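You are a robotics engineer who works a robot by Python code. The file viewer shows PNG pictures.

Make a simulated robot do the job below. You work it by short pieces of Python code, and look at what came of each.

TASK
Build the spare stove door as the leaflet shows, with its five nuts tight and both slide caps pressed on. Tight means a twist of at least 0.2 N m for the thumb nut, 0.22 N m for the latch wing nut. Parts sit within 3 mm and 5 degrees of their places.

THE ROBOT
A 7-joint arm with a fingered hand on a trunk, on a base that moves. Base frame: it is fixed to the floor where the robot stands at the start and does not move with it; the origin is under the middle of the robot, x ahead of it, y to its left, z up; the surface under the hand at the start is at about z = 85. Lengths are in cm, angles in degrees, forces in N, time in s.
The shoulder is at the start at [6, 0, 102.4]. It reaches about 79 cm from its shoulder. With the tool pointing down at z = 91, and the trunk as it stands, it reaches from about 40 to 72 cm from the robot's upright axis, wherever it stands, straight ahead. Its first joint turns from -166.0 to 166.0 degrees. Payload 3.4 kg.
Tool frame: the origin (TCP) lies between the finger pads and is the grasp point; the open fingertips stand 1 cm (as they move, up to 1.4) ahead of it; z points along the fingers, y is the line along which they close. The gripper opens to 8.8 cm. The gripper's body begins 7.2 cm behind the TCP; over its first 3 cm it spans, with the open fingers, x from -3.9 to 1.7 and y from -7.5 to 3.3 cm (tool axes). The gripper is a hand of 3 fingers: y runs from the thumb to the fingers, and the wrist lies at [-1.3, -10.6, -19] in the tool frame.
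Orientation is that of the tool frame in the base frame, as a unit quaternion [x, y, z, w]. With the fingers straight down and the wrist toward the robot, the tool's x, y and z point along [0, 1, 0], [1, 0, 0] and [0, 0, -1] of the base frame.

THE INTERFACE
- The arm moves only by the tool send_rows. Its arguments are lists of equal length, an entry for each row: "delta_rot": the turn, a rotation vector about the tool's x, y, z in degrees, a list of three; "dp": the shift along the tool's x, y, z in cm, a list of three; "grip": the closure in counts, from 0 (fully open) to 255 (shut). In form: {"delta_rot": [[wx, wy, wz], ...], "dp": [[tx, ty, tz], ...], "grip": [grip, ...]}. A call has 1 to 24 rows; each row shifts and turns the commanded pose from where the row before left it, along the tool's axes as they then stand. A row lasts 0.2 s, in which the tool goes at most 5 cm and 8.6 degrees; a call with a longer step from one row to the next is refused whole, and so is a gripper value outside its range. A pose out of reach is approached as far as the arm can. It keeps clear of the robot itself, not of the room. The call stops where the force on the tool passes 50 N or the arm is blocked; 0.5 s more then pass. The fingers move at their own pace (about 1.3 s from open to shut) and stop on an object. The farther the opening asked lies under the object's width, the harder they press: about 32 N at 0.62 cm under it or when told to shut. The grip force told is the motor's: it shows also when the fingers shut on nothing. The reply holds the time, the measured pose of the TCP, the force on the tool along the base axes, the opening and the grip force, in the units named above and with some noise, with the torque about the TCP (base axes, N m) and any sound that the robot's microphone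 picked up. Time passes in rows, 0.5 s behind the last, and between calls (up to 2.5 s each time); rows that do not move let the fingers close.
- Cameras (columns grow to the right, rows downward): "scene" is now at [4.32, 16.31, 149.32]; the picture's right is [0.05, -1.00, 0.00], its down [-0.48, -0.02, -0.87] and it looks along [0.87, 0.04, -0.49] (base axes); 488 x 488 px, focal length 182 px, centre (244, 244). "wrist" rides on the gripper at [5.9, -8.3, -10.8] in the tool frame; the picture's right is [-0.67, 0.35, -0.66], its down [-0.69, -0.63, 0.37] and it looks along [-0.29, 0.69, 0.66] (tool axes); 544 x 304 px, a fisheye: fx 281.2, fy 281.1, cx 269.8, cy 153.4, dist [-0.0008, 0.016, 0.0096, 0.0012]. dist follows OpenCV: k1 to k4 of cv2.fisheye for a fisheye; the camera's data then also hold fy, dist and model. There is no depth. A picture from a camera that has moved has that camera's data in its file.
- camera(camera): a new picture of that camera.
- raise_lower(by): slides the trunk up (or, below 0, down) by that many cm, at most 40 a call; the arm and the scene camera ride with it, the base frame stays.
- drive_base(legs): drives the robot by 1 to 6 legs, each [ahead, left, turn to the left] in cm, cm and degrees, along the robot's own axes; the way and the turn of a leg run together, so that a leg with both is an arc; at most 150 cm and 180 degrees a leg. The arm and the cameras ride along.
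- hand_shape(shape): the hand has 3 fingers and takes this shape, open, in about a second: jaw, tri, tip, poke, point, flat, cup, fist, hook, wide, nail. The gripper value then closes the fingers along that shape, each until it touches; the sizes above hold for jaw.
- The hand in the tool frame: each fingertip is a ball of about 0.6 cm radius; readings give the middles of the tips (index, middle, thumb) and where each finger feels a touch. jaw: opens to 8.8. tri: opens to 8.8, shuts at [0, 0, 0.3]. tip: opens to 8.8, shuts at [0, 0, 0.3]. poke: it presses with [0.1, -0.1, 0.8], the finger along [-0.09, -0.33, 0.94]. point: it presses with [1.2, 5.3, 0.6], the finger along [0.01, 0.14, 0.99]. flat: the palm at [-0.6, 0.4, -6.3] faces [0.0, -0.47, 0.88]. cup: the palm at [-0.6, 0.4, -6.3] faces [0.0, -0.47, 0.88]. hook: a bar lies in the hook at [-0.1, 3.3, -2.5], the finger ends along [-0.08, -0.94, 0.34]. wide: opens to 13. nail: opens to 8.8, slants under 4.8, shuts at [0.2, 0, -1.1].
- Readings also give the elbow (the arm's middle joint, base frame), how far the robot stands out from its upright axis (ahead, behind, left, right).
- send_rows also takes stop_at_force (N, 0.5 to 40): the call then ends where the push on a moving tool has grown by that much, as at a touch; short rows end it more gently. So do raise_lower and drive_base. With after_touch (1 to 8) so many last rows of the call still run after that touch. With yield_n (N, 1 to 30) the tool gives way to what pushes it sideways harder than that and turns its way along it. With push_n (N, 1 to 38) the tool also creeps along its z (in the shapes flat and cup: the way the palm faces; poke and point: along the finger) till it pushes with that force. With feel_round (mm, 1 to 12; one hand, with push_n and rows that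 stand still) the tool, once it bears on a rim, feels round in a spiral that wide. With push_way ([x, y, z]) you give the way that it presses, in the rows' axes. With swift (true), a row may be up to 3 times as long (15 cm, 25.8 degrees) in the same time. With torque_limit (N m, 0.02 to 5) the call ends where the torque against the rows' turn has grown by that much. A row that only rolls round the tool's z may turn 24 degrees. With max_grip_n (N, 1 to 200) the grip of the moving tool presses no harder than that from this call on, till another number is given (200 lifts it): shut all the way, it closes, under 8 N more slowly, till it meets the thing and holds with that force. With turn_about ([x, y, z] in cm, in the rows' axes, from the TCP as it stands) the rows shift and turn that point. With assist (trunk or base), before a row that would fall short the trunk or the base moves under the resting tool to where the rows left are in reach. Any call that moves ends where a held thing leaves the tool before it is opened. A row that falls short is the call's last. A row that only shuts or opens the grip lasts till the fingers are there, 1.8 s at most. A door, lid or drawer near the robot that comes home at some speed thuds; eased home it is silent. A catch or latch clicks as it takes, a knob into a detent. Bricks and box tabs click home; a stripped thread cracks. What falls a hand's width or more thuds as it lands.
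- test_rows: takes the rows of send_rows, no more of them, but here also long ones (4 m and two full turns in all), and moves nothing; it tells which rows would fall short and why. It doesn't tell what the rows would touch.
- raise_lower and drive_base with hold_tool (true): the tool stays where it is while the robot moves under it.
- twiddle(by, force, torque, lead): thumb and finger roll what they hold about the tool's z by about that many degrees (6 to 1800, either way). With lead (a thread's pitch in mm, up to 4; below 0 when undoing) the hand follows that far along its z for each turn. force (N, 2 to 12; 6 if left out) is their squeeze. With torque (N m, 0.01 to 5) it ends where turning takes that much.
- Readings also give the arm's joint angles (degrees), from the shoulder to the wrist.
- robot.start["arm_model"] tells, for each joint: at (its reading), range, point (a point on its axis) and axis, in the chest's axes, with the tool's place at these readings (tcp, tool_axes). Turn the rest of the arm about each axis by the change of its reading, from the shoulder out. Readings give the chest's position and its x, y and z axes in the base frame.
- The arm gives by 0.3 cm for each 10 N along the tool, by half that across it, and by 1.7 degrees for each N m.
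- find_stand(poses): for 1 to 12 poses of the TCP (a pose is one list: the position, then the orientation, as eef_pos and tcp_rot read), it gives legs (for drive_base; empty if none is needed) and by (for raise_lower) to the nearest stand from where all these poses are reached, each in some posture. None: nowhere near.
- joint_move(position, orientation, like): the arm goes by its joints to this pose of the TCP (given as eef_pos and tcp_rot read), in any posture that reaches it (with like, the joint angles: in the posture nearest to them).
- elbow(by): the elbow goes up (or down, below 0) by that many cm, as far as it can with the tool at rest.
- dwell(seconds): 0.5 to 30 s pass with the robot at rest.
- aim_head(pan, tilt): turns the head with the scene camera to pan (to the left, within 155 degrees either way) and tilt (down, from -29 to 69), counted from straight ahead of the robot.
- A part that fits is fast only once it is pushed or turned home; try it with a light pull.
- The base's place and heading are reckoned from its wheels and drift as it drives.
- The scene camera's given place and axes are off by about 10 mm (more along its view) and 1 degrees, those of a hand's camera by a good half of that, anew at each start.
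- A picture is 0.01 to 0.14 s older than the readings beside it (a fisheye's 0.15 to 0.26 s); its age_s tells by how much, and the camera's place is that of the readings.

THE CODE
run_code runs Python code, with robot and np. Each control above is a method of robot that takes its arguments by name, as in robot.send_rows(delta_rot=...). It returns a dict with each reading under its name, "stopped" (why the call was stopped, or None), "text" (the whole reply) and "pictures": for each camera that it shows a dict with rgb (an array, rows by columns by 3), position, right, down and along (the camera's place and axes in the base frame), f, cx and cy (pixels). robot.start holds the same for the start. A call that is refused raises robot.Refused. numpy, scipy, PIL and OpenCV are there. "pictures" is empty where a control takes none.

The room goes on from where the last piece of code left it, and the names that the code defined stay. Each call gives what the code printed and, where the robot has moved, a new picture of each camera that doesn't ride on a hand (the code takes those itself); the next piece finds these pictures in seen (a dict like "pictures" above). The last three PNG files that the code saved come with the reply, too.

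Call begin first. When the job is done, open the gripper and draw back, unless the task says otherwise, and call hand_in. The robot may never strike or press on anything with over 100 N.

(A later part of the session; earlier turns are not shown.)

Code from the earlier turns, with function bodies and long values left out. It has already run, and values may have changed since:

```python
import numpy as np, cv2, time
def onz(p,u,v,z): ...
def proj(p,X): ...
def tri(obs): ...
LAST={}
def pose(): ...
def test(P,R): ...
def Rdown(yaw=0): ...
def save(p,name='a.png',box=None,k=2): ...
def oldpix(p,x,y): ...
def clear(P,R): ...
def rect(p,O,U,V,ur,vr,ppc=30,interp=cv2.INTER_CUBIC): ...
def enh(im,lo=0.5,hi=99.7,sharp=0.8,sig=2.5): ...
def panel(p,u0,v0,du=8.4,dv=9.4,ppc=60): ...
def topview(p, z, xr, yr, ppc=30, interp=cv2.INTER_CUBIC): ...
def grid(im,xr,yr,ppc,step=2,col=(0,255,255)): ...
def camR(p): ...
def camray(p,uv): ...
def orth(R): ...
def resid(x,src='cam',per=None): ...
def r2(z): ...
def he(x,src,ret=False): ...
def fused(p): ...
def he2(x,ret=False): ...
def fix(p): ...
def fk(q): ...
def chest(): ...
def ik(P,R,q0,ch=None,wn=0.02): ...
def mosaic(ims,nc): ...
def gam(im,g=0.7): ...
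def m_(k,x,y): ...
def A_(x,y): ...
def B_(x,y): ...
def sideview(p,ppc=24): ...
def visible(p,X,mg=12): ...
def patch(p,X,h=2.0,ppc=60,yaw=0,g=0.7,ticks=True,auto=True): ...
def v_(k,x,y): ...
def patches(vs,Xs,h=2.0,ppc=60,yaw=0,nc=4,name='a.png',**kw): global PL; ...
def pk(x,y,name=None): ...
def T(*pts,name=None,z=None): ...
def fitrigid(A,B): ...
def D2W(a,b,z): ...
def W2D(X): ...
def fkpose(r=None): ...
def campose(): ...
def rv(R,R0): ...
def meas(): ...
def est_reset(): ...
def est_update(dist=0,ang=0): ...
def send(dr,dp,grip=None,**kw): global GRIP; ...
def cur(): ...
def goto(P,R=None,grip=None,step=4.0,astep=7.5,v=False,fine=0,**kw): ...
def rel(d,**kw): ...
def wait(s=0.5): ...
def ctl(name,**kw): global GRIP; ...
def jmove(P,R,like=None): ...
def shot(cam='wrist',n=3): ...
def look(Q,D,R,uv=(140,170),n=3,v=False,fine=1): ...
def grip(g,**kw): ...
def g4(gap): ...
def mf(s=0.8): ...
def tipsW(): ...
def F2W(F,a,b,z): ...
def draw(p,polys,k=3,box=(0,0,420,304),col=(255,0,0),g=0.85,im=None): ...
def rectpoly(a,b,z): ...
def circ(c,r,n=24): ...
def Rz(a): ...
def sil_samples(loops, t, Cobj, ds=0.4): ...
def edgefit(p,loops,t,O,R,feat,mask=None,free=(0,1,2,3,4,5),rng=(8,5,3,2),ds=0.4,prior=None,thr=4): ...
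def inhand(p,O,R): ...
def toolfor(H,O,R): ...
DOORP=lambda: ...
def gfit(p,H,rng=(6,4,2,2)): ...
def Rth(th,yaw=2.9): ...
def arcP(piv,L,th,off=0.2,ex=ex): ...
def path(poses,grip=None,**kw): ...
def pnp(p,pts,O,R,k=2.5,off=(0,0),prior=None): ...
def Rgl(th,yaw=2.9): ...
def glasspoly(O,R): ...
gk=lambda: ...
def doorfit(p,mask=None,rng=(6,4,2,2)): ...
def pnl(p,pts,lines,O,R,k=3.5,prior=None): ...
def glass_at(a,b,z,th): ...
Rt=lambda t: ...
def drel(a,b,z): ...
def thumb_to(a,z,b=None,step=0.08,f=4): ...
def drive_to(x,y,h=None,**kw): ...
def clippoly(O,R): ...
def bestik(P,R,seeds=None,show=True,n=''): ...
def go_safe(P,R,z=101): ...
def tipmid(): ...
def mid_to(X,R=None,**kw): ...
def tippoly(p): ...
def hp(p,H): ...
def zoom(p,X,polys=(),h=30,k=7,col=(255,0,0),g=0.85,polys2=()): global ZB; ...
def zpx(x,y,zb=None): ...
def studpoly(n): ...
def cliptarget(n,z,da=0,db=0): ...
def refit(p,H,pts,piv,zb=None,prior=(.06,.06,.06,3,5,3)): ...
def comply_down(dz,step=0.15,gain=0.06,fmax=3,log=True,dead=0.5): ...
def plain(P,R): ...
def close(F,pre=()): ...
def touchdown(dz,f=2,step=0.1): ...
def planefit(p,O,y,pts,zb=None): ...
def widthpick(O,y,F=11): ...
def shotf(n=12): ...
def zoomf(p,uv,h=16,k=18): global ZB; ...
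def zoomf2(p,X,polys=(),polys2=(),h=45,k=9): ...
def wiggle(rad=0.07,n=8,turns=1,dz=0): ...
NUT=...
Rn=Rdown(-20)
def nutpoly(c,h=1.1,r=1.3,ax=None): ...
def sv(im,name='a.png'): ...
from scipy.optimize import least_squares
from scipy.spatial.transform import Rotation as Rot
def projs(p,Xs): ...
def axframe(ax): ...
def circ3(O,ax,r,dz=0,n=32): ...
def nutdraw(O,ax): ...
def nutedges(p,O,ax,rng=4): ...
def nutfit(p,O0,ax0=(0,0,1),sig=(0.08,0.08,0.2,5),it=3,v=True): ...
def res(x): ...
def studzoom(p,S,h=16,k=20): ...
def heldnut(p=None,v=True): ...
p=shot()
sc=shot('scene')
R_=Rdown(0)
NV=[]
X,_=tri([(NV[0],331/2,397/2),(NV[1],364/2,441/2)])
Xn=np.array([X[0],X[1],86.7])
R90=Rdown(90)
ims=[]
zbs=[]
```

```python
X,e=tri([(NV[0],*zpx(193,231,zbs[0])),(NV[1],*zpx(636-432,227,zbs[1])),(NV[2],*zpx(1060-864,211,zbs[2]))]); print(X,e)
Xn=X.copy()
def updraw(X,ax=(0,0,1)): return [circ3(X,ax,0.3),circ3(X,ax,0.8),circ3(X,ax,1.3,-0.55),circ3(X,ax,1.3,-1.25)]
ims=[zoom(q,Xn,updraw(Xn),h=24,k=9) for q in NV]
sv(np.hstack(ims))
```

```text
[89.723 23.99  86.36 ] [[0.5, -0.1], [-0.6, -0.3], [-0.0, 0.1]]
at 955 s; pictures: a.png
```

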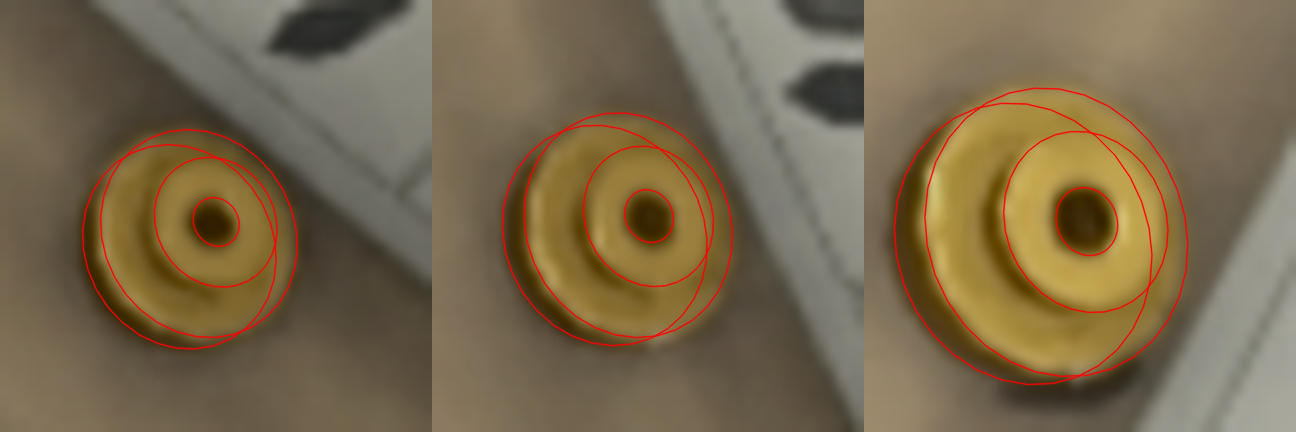

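```python
def Rx(d): return Rot.from_euler('x',d,degrees=True).as_matrix()
def Ry(d): return Rot.from_euler('y',d,degrees=True).as_matrix()
Rg=R90@Rx(-3.5)
goto(Xn+[0,0,2.5],Rg,grip=155,fine=1)
mid_to(np.array([Xn[0],Xn[1],86.2]),Rg,fine=2,step=1.0)
wait(0.5); print(tipsW())
p=shot(); sv(zoom(p,Xn,updraw(Xn),h=60,k=7,polys2=tippoly(p)))
r=touchdown(0.8,2,0.1)
wait(0.5); print(LAST['stopped'],tipsW(),mf())
```

```text
[[89.69 26.4  86.26]
 [90.44 23.43 90.53]
 [89.74 21.57 86.13]]
goto eef_pos=[89.85, 24.01, 86.18] tcp_rot=[-0.001, 1.0, 0.028, 0.0] ft_force=[0.1, -0.4, 1.6] torque=[-0.06, 0.01, -0.02] finger_gap=3.39 finger_force=0.1 STOP: stopped in row 7: the force on the tool changed by as much as was asked; the commanded pose now lies on the row's line, as far along as the tool got touch: [-, -, [0.25, -2.74, 0.96]] | joints allow a turn about the tool's z of: [180.0, 0.0] | stopped in row 7: the force on the tool changed by as much as was asked; the commanded pose now lies on the row's line, as far along as the tool got
None [[89.75 26.39 85.86]
 [90.51 23.45 90.14]
 [89.81 21.56 85.75]] [-0.22  0.23  1.71]
at 965 s; pictures: scene, a.png
```

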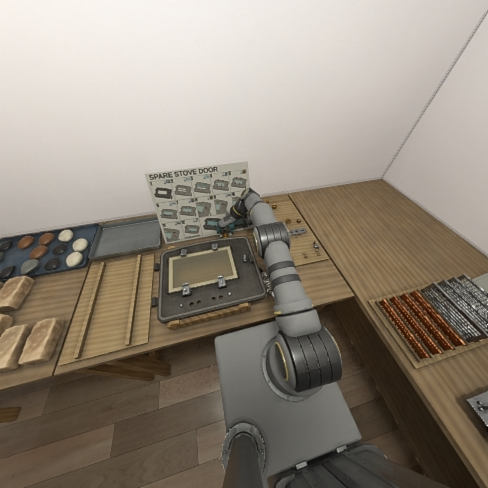

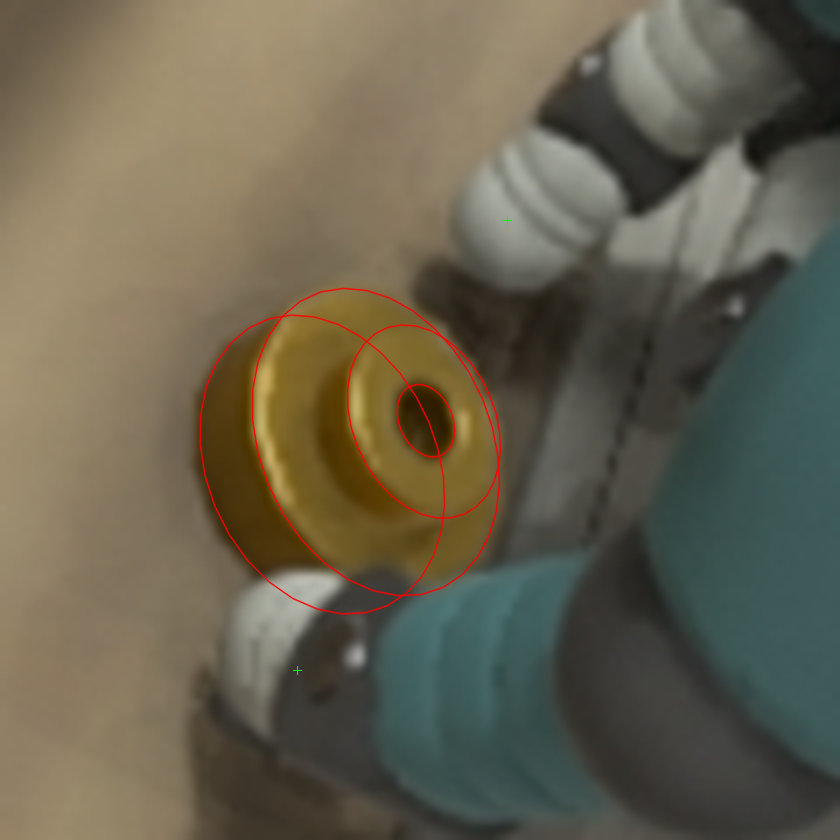

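```python
rel([0,0,0.15])
P,R=cur(); tm=P+R@tipmid()
rel([Xn[0]-tm[0],Xn[1]-tm[1],0])
grip(172); wait(0.5); print(LAST['finger_gap'],tipsW())
r=touchdown(0.6,2.5,0.1); wait(0.5); print(tipsW(),mf())
r=close(6); print(tipsW())
rel([0,0,0.6],step=0.3); wait(0.6); print(LAST['finger_gap'],LAST.get('touch'),mf())
p=shot(); P,R=cur(); tm=P+R@tipmid()
Xh=tm+[0,0,0.6]
sv(zoom(p,Xh,updraw(Xh),h=60,k=7,polys2=tippoly(p)))
```

```text
2.94 [[89.69 25.97 86.07]
 [90.43 23.43 90.29]
 [89.71 21.91 86.02]]
goto eef_pos=[89.76, 23.98, 86.21] tcp_rot=[-0.002, 1.0, 0.03, 0.001] ft_force=[-0.3, 0.0, 2.8] torque=[-0.08, 0.02, 0.03] finger_gap=2.82 finger_force=0.0 STOP: stopped in row 5: the force on the tool changed by as much as was asked; the commanded pose now lies on the row's line, as far along as the tool got touch: [-, -, [0.32, -2.46, 1.02]] | joints allow a turn about the tool's z of: [180.0, 0.0] | stopped in row 5: the force on the tool changed by as much as was asked; the commanded pose now lies on the row's line, as far along as the tool got
[[89.7  25.92 85.95]
 [90.44 23.38 90.17]
 [89.66 21.84 85.77]] [-0.05 -0.13  1.55]
 eef_pos=[89.66, 23.87, 86.16] tcp_rot=[-0.002, 1.0, 0.03, 0.0] ft_force=[0.4, 0.0, 1.6] torque=[-0.06, 0.0, -0.04] finger_gap=1.97 finger_force=5.2   mean force: [-0.1, -0.84, 1.87] | touch: [[-0.06, 1.2, 0.35], -, [0.19, -1.46, 0.47]]
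[[89.77 25.42 85.88]
 [90.43 23.46 91.02]
 [89.71 22.21 85.69]]
1.97 [[-0.09, 1.19, 0.38], None, [0.1, -1.39, 0.3]] [-0.28  0.03 -0.56]
at 974 s; pictures: scene, a.png
```

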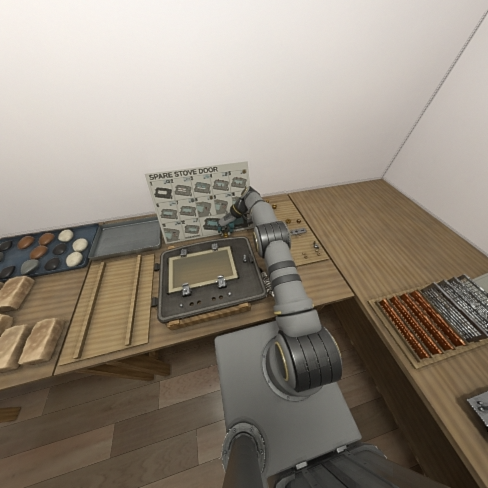

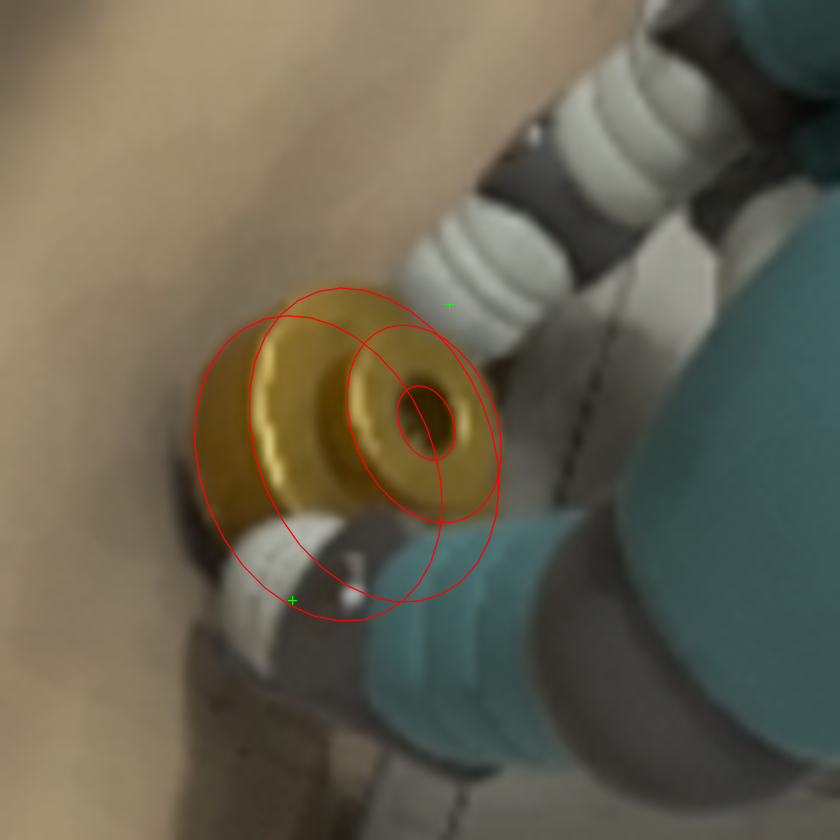

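```python
rel([-1,0,6],step=1.5); rel([-3,0,8],step=2)
P,R=cur()
HU=(R.T@(P+R@tipmid()+[0,0,0.6]-P),R.T@np.array([0,0,1.]))
for b in (-40,0,52):
    bestik(np.array([77,-5.5,87.]),Rdown(-5)@Ry(b),n=str(b))
Rs=Rdown(-5)
goto(np.array([78,5,100.]),Rdown(45)@Rx(-3.5),step=2.5,astep=5)
goto(np.array([77,-5.5,97.]),Rs@Rx(-3.5),step=2.5,astep=5)
print(LAST['text'])
```

```text
-40 [  16.   30.    1.  123. -126.   33.   98.] err 0.0 0.0 elbow [ 51.  10. 129.] wrist [ 67.   7. 102.]
0 [  39.   29.    5.  115.   79.   14. -102.] err 0.0 0.0 elbow [ 48.   4. 129.] wrist [ 66.  -6. 106.]
52 [ 54.  55.   3.  87.  69.  65. -73.] err 0.0 0.0 elbow [ 50.  -4. 120.] wrist [ 65. -20.  98.]
clock: 983.0
eef_pos: [77.08, -5.45, 96.91]
tcp_rot: [0.739, 0.673, 0.021, 0.024]
ft_force: [0.8, 0.1, 0.6]
torque: [0.01, 0.0, 0.0]
finger_gap: 1.99
finger_force: 6.1
shape: tip
fingertips: [[-0.04, 1.5, 0.36], [-0.69, -0.16, -4.89], [0.05, -1.7, 0.21]]
touch: [[-0.04, 1.15, 0.31], -, [0.09, -1.29, 0.35]]
joint angles: [14.2, 15.0, -22.8, 115.6, 62.9, 25.4, -79.1]
elbow: [44.58, 10.28, 132.01]
joints allow a turn about the tool's z of: [20.0, -150.0]
trunk travel left (down, up): [-55.1, 3.9]
robot x, y, heading: [29.1, 13.29, 2.8]
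stands out: [50.7, 27.0, 26.8, 26.9]
chest position: [29.11, 13.13, 107.82]
chest axes: [[0.9988, 0.0485, 0.0003], [-0.0485, 0.9988, -0.0002], [-0.0003, 0.0002, 1.0]]
head pan, tilt: [-15.1, 50.0]
at 983 s; pictures: scene
```

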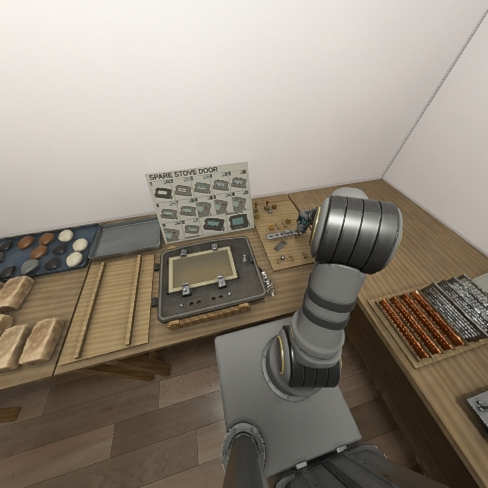

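```python
mid_to(np.array([77,-5.5,87.4]),Rs@Rx(-3.5),step=1.5,fine=1)
r=touchdown(1.0,1.5,0.1); wait(0.5); print(tipsW(),mf())
P,R=cur(); Xf=P+R@tipmid()+[0,0,0.6]
grip(160); wait(0.5)
rel([0,0,5],step=1.5); wait(0.6)
p=shot(); save(p,'b.png')
sv(zoom(p,Xf,updraw(Xf),h=40,k=9)); print(Xf,ZB)
for b in (-30,-40,55):
    print(b); test(np.array([77,-5.5,89.]),Rs@Ry(b))
```

```text
goto eef_pos=[76.97, -5.54, 86.96] tcp_rot=[0.738, 0.674, 0.02, 0.023] ft_force=[-0.1, -1.1, 0.3] torque=[0.0, 0.03, -0.01] finger_gap=2.08 finger_force=6.0 STOP: stopped in row 10: the force on the tool changed by as much as was asked; the commanded pose now lies on the row's line, as far along as the tool got touch: [[-0.1, 1.09, 0.32], -, [0.03, -1.56, 0.44]] | joints allow a turn about the tool's z of: [360.0, -150.0] | stopped in row 10: the force on the tool changed by as much as was asked; the commanded pose now lies on the row's line, as far along as the tool got
[[78.48 -5.67 86.8 ]
 [76.44 -6.14 91.87]
 [75.21 -5.39 86.7 ]] [ 0.45 -0.35  0.82]
[76.845 -5.531 87.35 ] (np.int64(178), np.int64(184), 9)
-30
-40
55
at 993 s; pictures: scene, b.png, a.png
```

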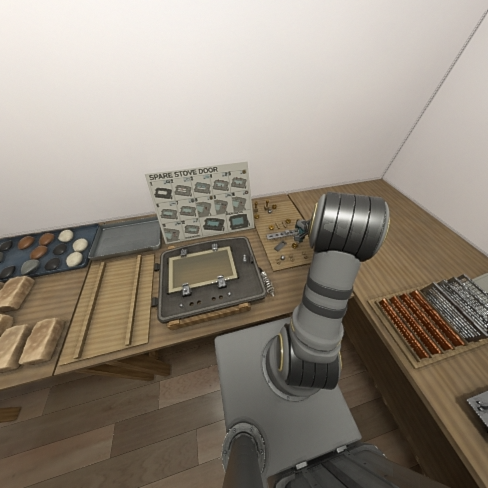

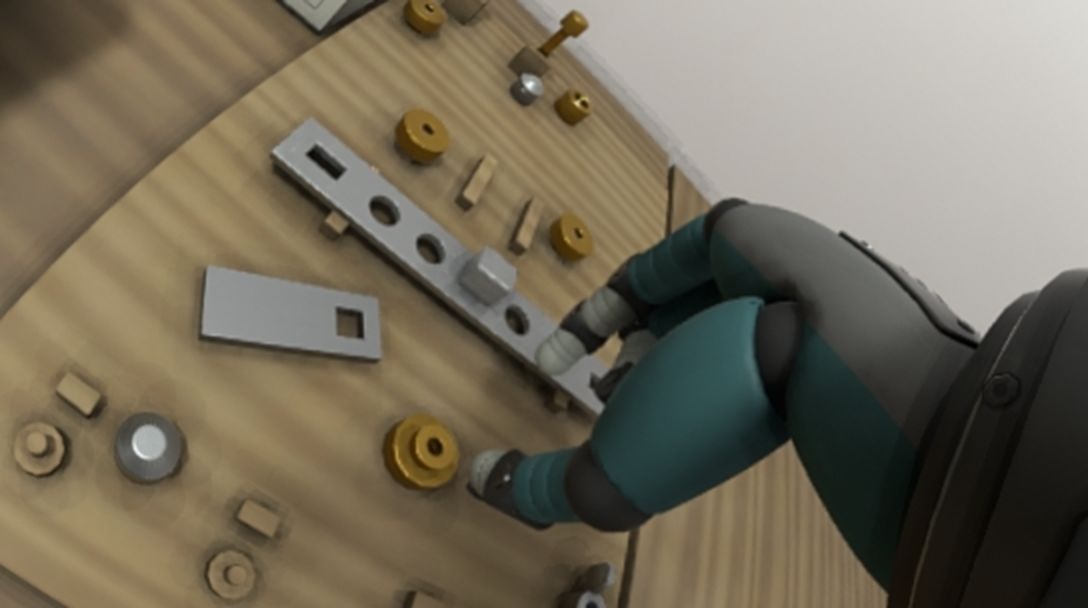

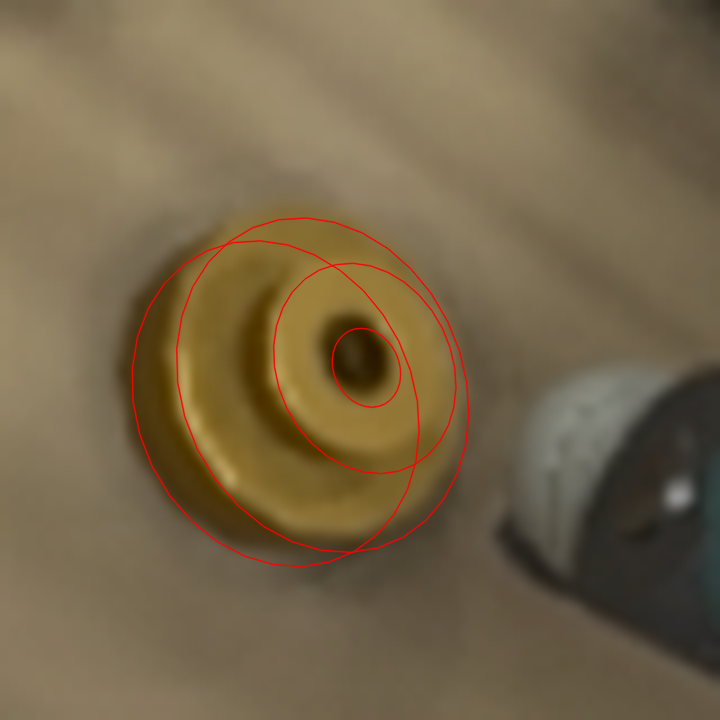

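```python
Xf=onz(p,*zpx(356,354),87.33); print(Xf)
for b in (-30,-40,55):
    print(b, test(np.array([77,-5.5,89.]),Rs@Ry(b)))
```

```text
[76.898 -5.422 87.33 ]
-30 every row is in reach
fingertips at the last pose, as now bent (base frame): [[79.0, -5.8, 88.7], [76.7, -4.0, 92.8], [74.5, -5.3, 88.8]]
-40 every row is in reach
fingertips at the last pose, as now bent (base frame): [[79.0, -5.8, 88.8], [76.7, -3.4, 92.5], [74.5, -5.3, 88.8]]
55 every row is in reach
fingertips at the last pose, as now bent (base frame): [[79.1, -5.3, 88.8], [76.2, -9.0, 90.7], [74.6, -5.0, 89.0]]
at 993 s; pictures: scene
```

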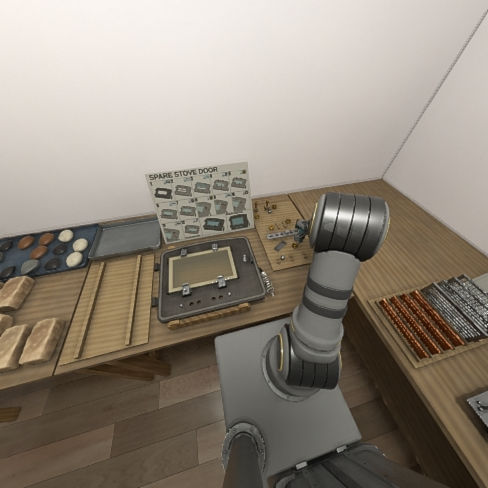

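```python
Rl=Rs@Ry(-38)@Rx(-2.5)
goto(np.array([76.9,-5.4,91.]),Rl,step=2,astep=5,grip=165)
mid_to(np.array([Xf[0],Xf[1],87.3]),Rl,step=1.0,fine=2)
wait(0.5); print(tipsW(),LAST['joint angles'])
r=touchdown(0.9,2,0.1); wait(0.5); print(tipsW(),mf())
p=shot(); sv(zoom(p,Xf,updraw(Xf),h=60,k=7,polys2=tippoly(p)))
```

```text
[[78.99 -5.55 87.31]
 [76.6  -3.38 90.97]
 [74.8  -5.3  87.29]] [-46.1, 62.3, -68.3, 125.2, 146.1, 21.6, -135.0]
goto eef_pos=[76.99, -5.28, 86.98] tcp_rot=[0.691, 0.645, -0.227, 0.236] ft_force=[0.7, 1.2, 3.3] torque=[-0.03, 0.04, -0.01] finger_gap=3.03 finger_force=0.1 STOP: stopped in row 9: the force on the tool changed by as much as was asked; the commanded pose now lies on the row's line, as far along as the tool got touch: [-, -, [0.25, -2.52, 0.98]] | joints allow a turn about the tool's z of: [340.0, -200.0] | stopped in row 9: the force on the tool changed by as much as was asked; the commanded pose now lies on the row's line, as far along as the tool got
[[79.07 -5.55 86.74]
 [76.67 -3.38 90.4 ]
 [74.89 -5.38 86.55]] [ 0.59 -0.26  1.7 ]
at 1003 s; pictures: scene, a.png
```

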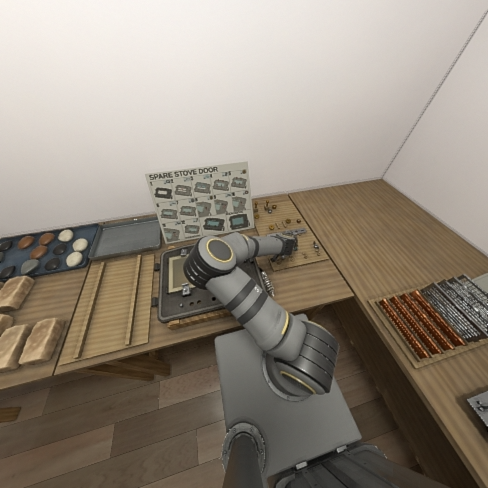

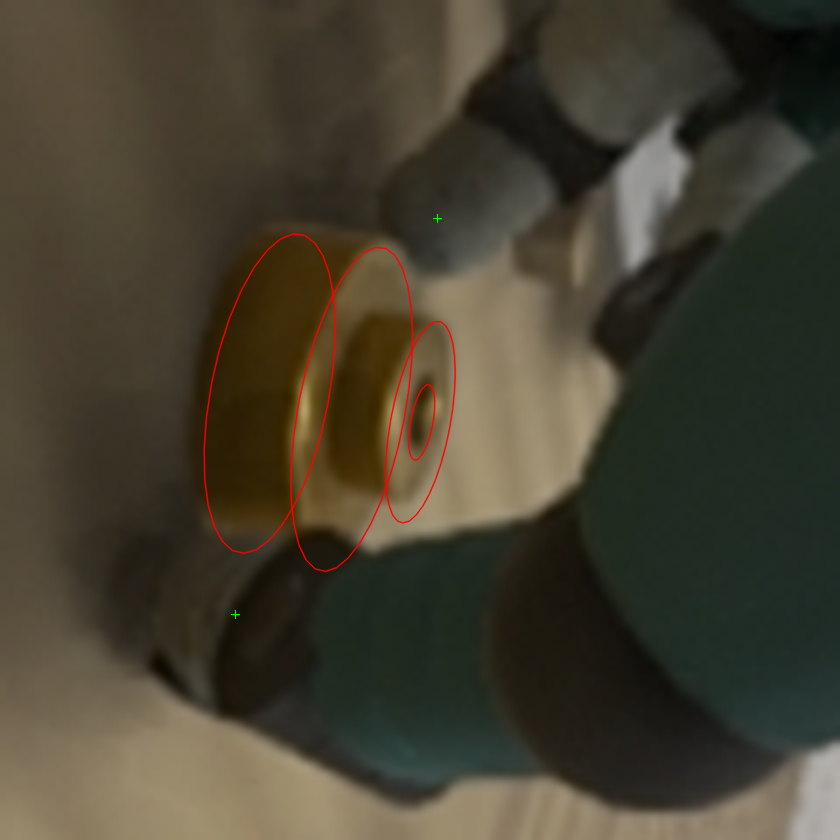

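```python
r=close(6); print(tipsW())
P,R=cur(); HU=(R.T@(Xf-P),R.T@np.array([0,0,1.]))
rel([0,0,0.8],step=0.3); wait(0.5); print(LAST['finger_gap'],LAST.get('touch'),mf())
if LAST['finger_gap']>1.7:
    rel([0,0,2.5],step=1)
    Rr=Rs@Ry(52)@Rx(-2.5)
    goto(np.array([77,-4.8,90.5]),Rr,step=2,astep=4); wait(0.6)
    print(LAST['finger_gap'],LAST['joint angles'],LAST['elbow'])
p=shot(); P,R=cur(); O=P+R@HU[0]; ax=R@HU[1]; print(O,ax)
sv(zoom(p,O,updraw(O,ax),h=60,k=7,polys2=tippoly(p))); save(p,'b.png')
```

```text
eef_pos=[77.12, -5.36, 86.91] tcp_rot=[0.691, 0.645, -0.227, 0.236] ft_force=[0.1, 0.6, 0.5] torque=[0.01, 0.01, 0.0] finger_gap=2.31 finger_force=2.7   mean force: [-0.19, -0.39, -0.12] | touch: [[-0.06, 1.2, 0.35], -, [0.13, -1.44, 0.3]]
[[78.7  -5.58 86.69]
 [76.85 -3.15 90.77]
 [75.26 -5.35 86.72]]
2.22 [[-0.04, 1.1, 0.31], None, [-0.05, -1.31, 0.21]] [-0.18 -0.02 -0.32]
2.2 [24.8, 53.9, -33.7, 93.4, 94.5, 84.4, -75.1] [55.63, 3.02, 120.99]
[76.872 -5.171 90.361] [-0.089 -0.996 -0.005]
at 1014 s; pictures: scene, a.png, b.png
```

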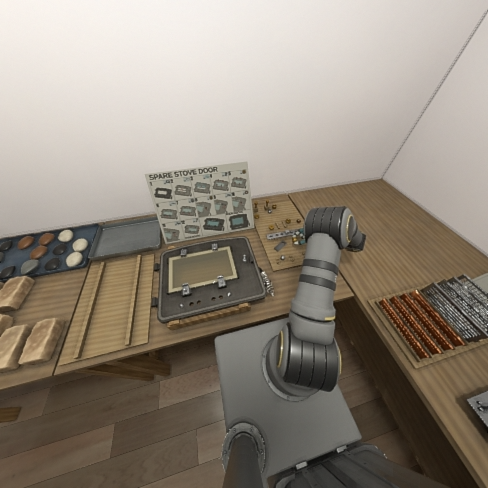

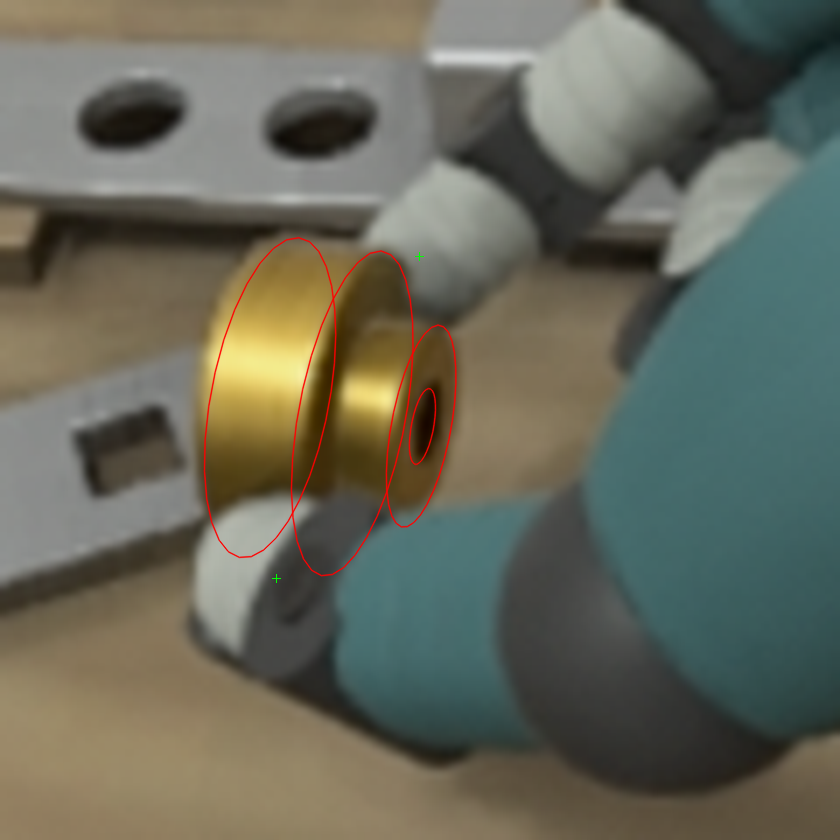

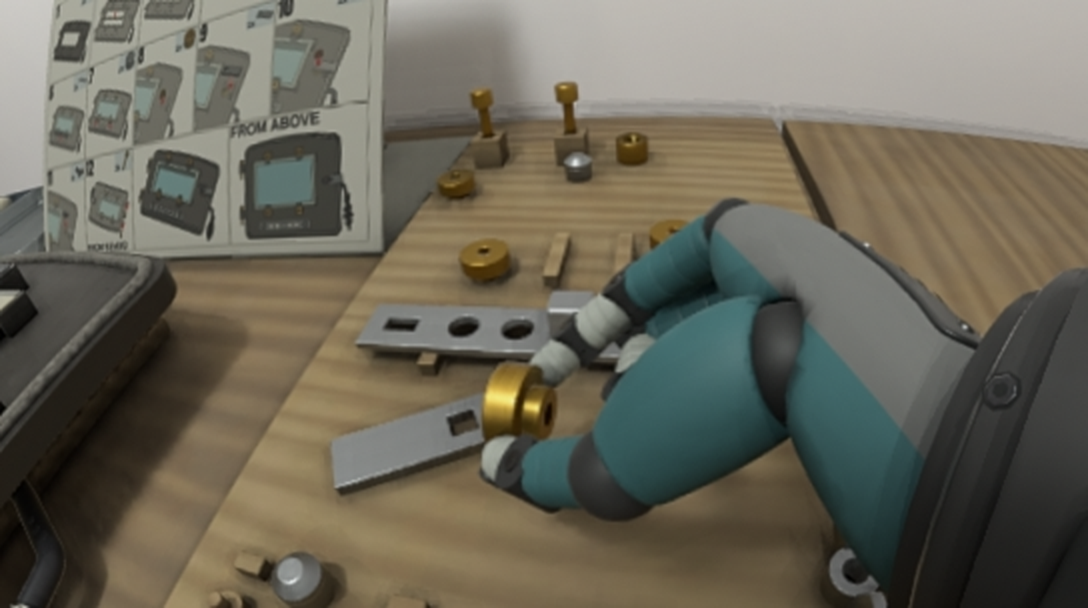

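```python
mid_to(np.array([76.3,-4.2,88.0]),Rr,step=1.0,fine=1)
print(mf())
r=touchdown(1.1,1.5,0.08); wait(0.5); print(tipsW(),mf())
P,R=cur(); Oe=P+R@HU[0]; axe=R@HU[1]; print(Oe,axe)
g=grip(180); wait(0.5); grip(160); wait(0.8)
p=shot()
sv(zoom(p,Oe,updraw(Oe,axe),h=60,k=7,polys2=tippoly(p))); save(p,'b.png'); print(LAST['finger_gap'],LAST.get('touch'))
```

```text
[ 0.13  0.33 -0.07]
goto eef_pos=[76.24, -4.39, 87.19] tcp_rot=[0.67, 0.598, 0.336, -0.284] ft_force=[0.7, 0.0, 0.8] torque=[-0.04, -0.02, 0.0] finger_gap=2.24 finger_force=2.8 STOP: stopped in row 14: the force on the tool changed by as much as was asked; the commanded pose now lies on the row's line, as far along as the tool got touch: [[0.03, 1.16, 0.29], -, [-0.06, -1.16, 0.16]] | joints allow a turn about the tool's z of: [150.0, -70.0] | stopped in row 14: the force on the tool changed by as much as was asked; the commanded pose now lies on the row's line, as far along as the tool got
[[77.91 -4.33 87.08]
 [75.52 -8.23 89.34]
 [74.55 -3.99 87.07]] [ 0.29 -0.17  0.79]
[76.059 -4.807 87.092] [-0.09  -0.996 -0.005]
3.2 None
at 1026 s; pictures: scene, a.png, b.png
```

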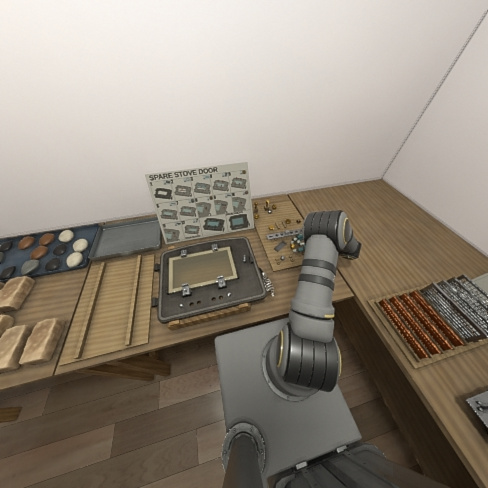

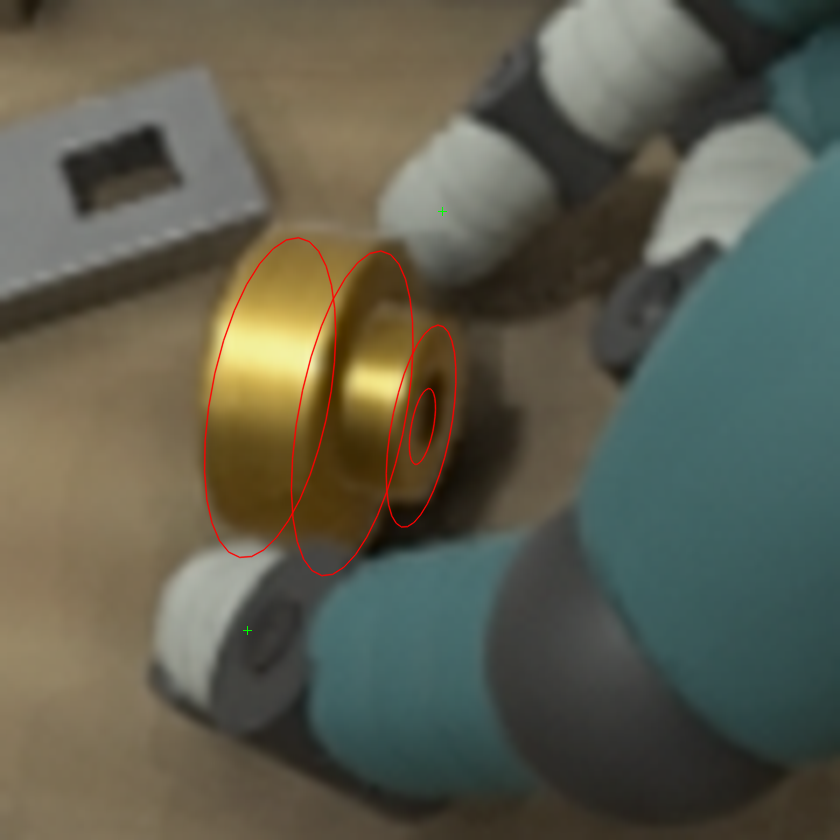

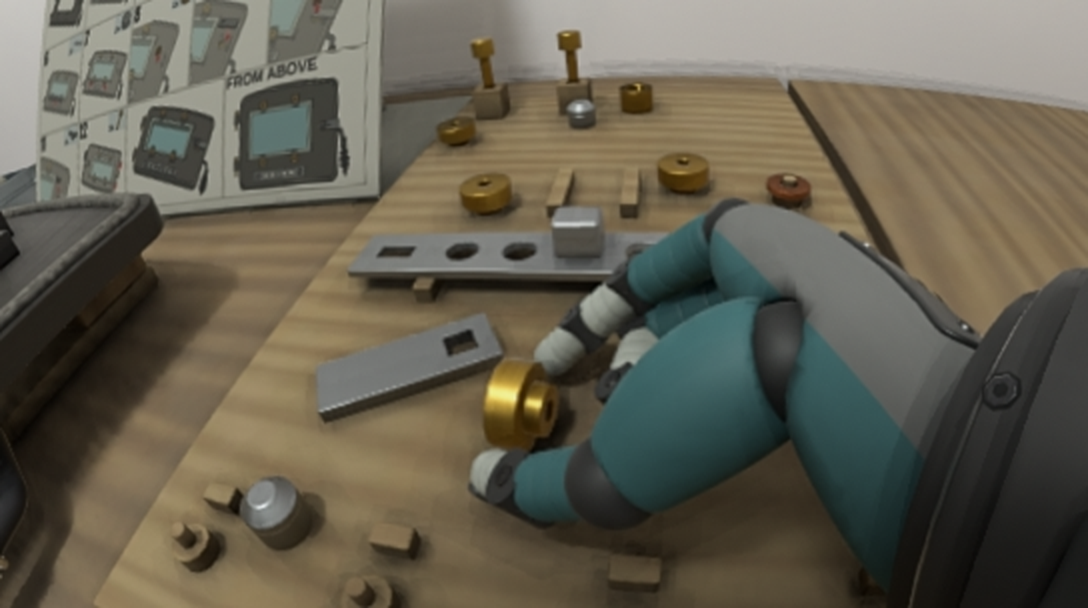

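```python
rel([0,0,3],step=1)
goto(np.array([76.2,-3.9,90.5]),Rl,step=2,astep=5); wait(0.6)
p2=shot()
sv(zoom(p2,Oe,updraw(Oe,axe),h=50,k=8,polys2=tippoly(p2))); print(ZB)
```

```text
(np.int64(165), np.int64(154), 8)
at 1032 s; pictures: scene, a.png
```

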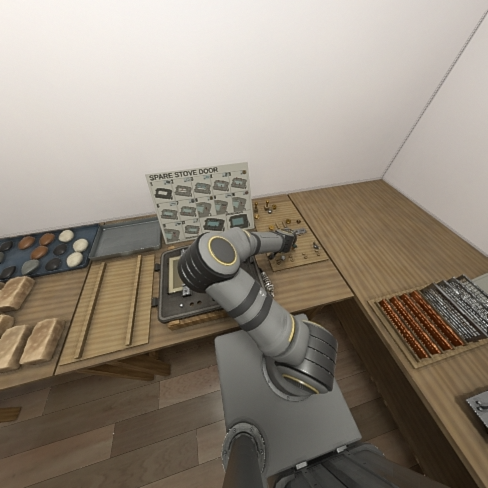

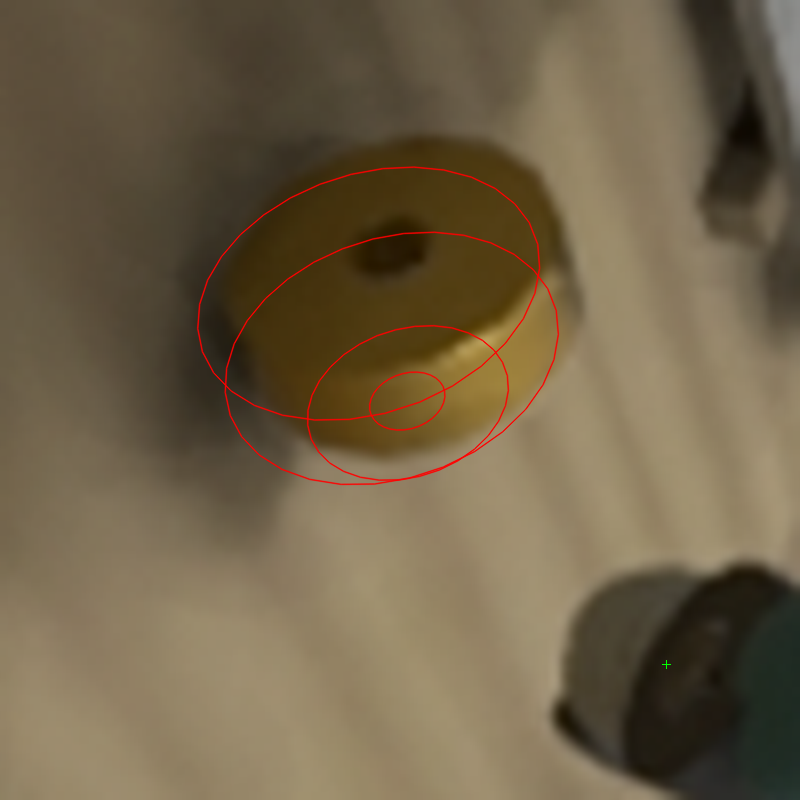

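```python
uv2=zpx(391,246)
_=zoom(p,Oe,[],h=60,k=7); uv1=zpx(430,408)
def res(x):
    F=x[:3]; a=np.array([np.sin(np.radians(x[3])),-np.cos(np.radians(x[3])),0])
    return np.r_[projs(p2,[F])[0]-uv2, projs(p,[F+a*1.38])[0]-uv1,(x[3]+5)/3]
s=least_squares(res,[76.2,-3.5,87.2,-5]); print(s.x,s.fun)
F=s.x[:3]; axe=np.array([np.sin(np.radians(s.x[3])),-np.cos(np.radians(s.x[3])),0])
Cm=F+axe*0.48
mid_to(Cm,Rl,step=0.8,fine=2); wait(0.5)
p=shot(); sv(zoom(p,Cm,updraw(F+axe*1.38,axe),h=60,k=7,polys2=tippoly(p))); print(tipsW(),mf())
```

```text
[76.453 -3.459 87.148 -7.674] [-0.859  0.506  0.015 -0.924 -0.891]
[[78.63 -4.11 87.17]
 [76.13 -1.93 90.98]
 [74.16 -3.77 87.15]] [0.01 0.02 0.15]
at 1037 s; pictures: scene, a.png
```

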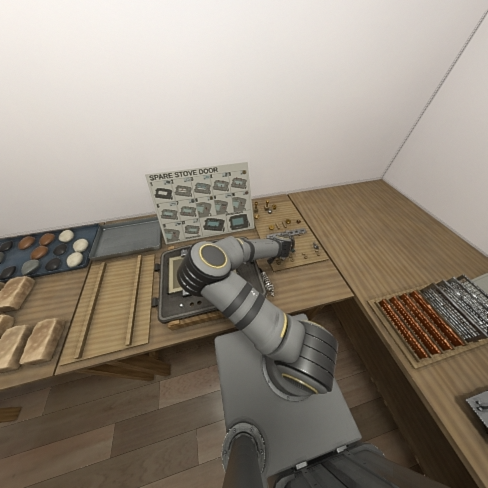

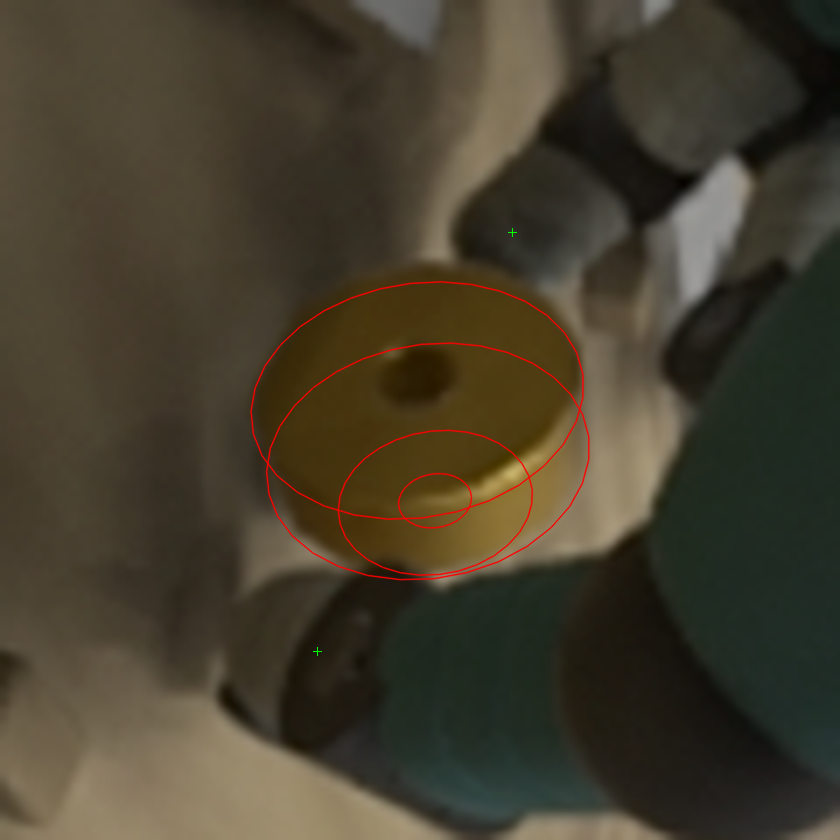

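```python
r=close(6); print(tipsW())
P,R=cur(); HU=(R.T@(F-P),R.T@(-axe))
rel([0,0,0.8],step=0.3); wait(0.5); print(LAST['finger_gap'],LAST.get('touch'),mf())
if LAST['finger_gap']>1.7:
    rel([0,0,2.5],step=1)
    Rr2=Rs@Ry(47)@Rx(-2.5)
    goto(np.array([76.3,-4.5,90.5]),Rr2,step=2,astep=4); wait(0.6)
    mid_to(np.array([76.3,-4.5,87.6]),Rr2,step=1.0,fine=1); wait(0.5)
    print(LAST['finger_gap'],LAST['joint angles'],LAST['elbow'])
p=shot(); P,R=cur(); O=P+R@HU[0]; ax=R@HU[1]; print(O,ax)
sv(zoom(p,O,nutdraw(O,ax),h=60,k=7,polys2=tippoly(p))); save(p,'b.png')
```

```text
eef_pos=[76.5, -3.86, 87.32] tcp_rot=[0.693, 0.644, -0.224, 0.235] ft_force=[0.0, 0.7, 0.6] torque=[-0.02, 0.02, 0.02] finger_gap=2.01 finger_force=5.7   mean force: [0.08, -0.22, -0.11] | touch: [[0.02, 1.15, 0.29], -, [-0.1, -1.38, 0.31]]
[[77.89 -4.09 87.13]
 [76.23 -1.41 91.56]
 [74.8  -3.89 87.07]]
2.01 [[-0.08, 1.04, 0.28], None, [-0.03, -1.31, 0.35]] [ 0.1   0.17 -0.35]
2.1 [21.8, 56.1, -36.3, 95.7, 96.8, 81.8, -81.0] [56.41, 3.83, 120.13]
[76.42  -4.524 88.125] [0.054 0.084 0.995]
at 1052 s; pictures: scene, a.png, b.png
```

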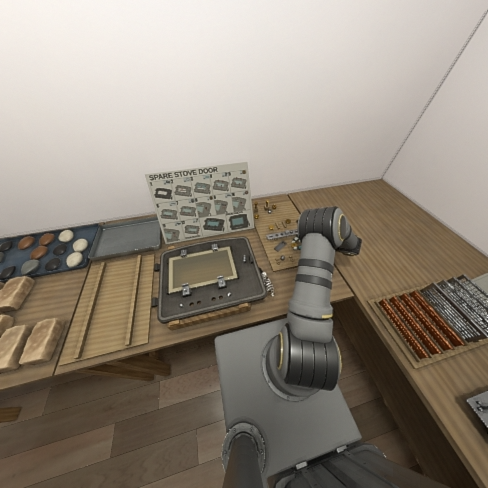

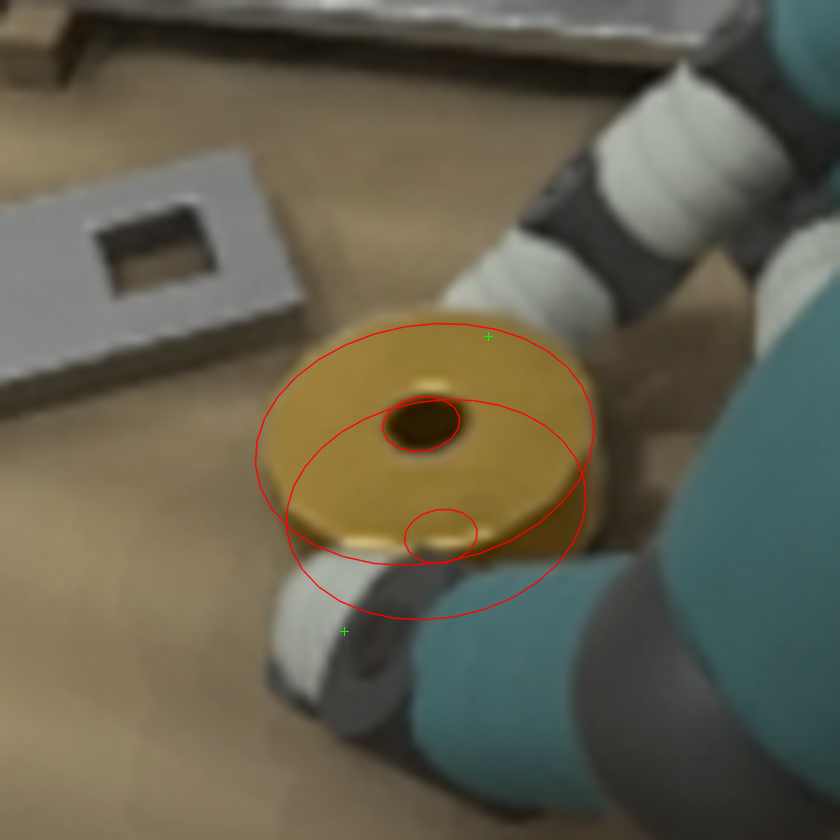

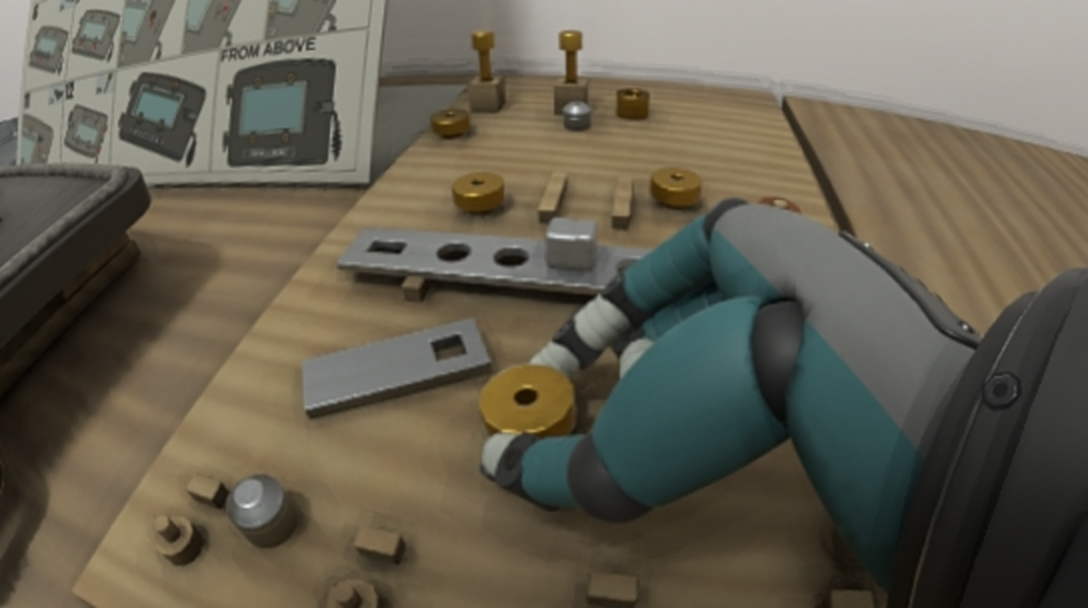

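```python
r=touchdown(1.2,1.5,0.08); wait(0.5); print(tipsW(),mf())
P,R=cur(); O=P+R@HU[0]
grip(182); wait(0.5); grip(158); wait(0.5)
rel([0,0,4],step=1)
goto(np.array([76.3,-4.5,101.]),Rs@Ry(20),step=3,astep=6)
plain(np.array([76.3,-4.5,101.]),Rn)
NUT[1]=np.array([O[0],O[1],87.31])
def seenut(k,R,dz=3.0):
    goto(NUT[k]+[0,0,dz],R,grip=135,fine=1); wait(0.6)
    p=shot()
    O,ax,E=nutfit(p,NUT[k],sig=(0.4,0.4,0.01,1),it=4)
    print(O,ax); NUT[k]=O
    sv(zoom(p,O,nutdraw(O,ax),h=40,k=8,polys2=tippoly(p)))
    return p
p=seenut(1,Rn)
```

```text
goto eef_pos=[76.36, -4.68, 86.79] tcp_rot=[0.681, 0.614, 0.306, -0.254] ft_force=[0.8, 0.0, 1.8] torque=[-0.05, -0.01, -0.05] finger_gap=2.16 finger_force=5.9 STOP: stopped in row 16: the force on the tool changed by as much as was asked; the commanded pose now lies on the row's line, as far along as the tool got touch: [[-0.05, 1.2, 0.28], -, [-0.04, -1.28, 0.31]] | joints allow a turn about the tool's z of: [150.0, -80.0] | stopped in row 16: the force on the tool changed by as much as was asked; the commanded pose now lies on the row's line, as far along as the tool got
[[77.84 -4.62 86.65]
 [75.63 -8.67 89.62]
 [74.71 -4.29 86.67]] [0.56 0.16 1.73]
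jm eef_pos=[76.47, -4.38, 100.97] tcp_rot=[0.818, 0.575, -0.003, 0.0] ft_force=[0.3, -0.1, -0.1] torque=[0.04, 0.0, 0.01] finger_gap=3.35 finger_force=0.0   
[33.1, 6.5, 3.7, 115.2, 9.6, 21.9, -14.7]
d [ 0.04 -0.05 -0.   -0.19 -0.53] {'t': (25, -0.13), 'b': (25, -0.01), 'h': (15, 0.15)} rms 0.42
[76.394 -4.523 87.309] [-0.003 -0.009  1.   ]
at 1068 s; pictures: scene, a.png
```

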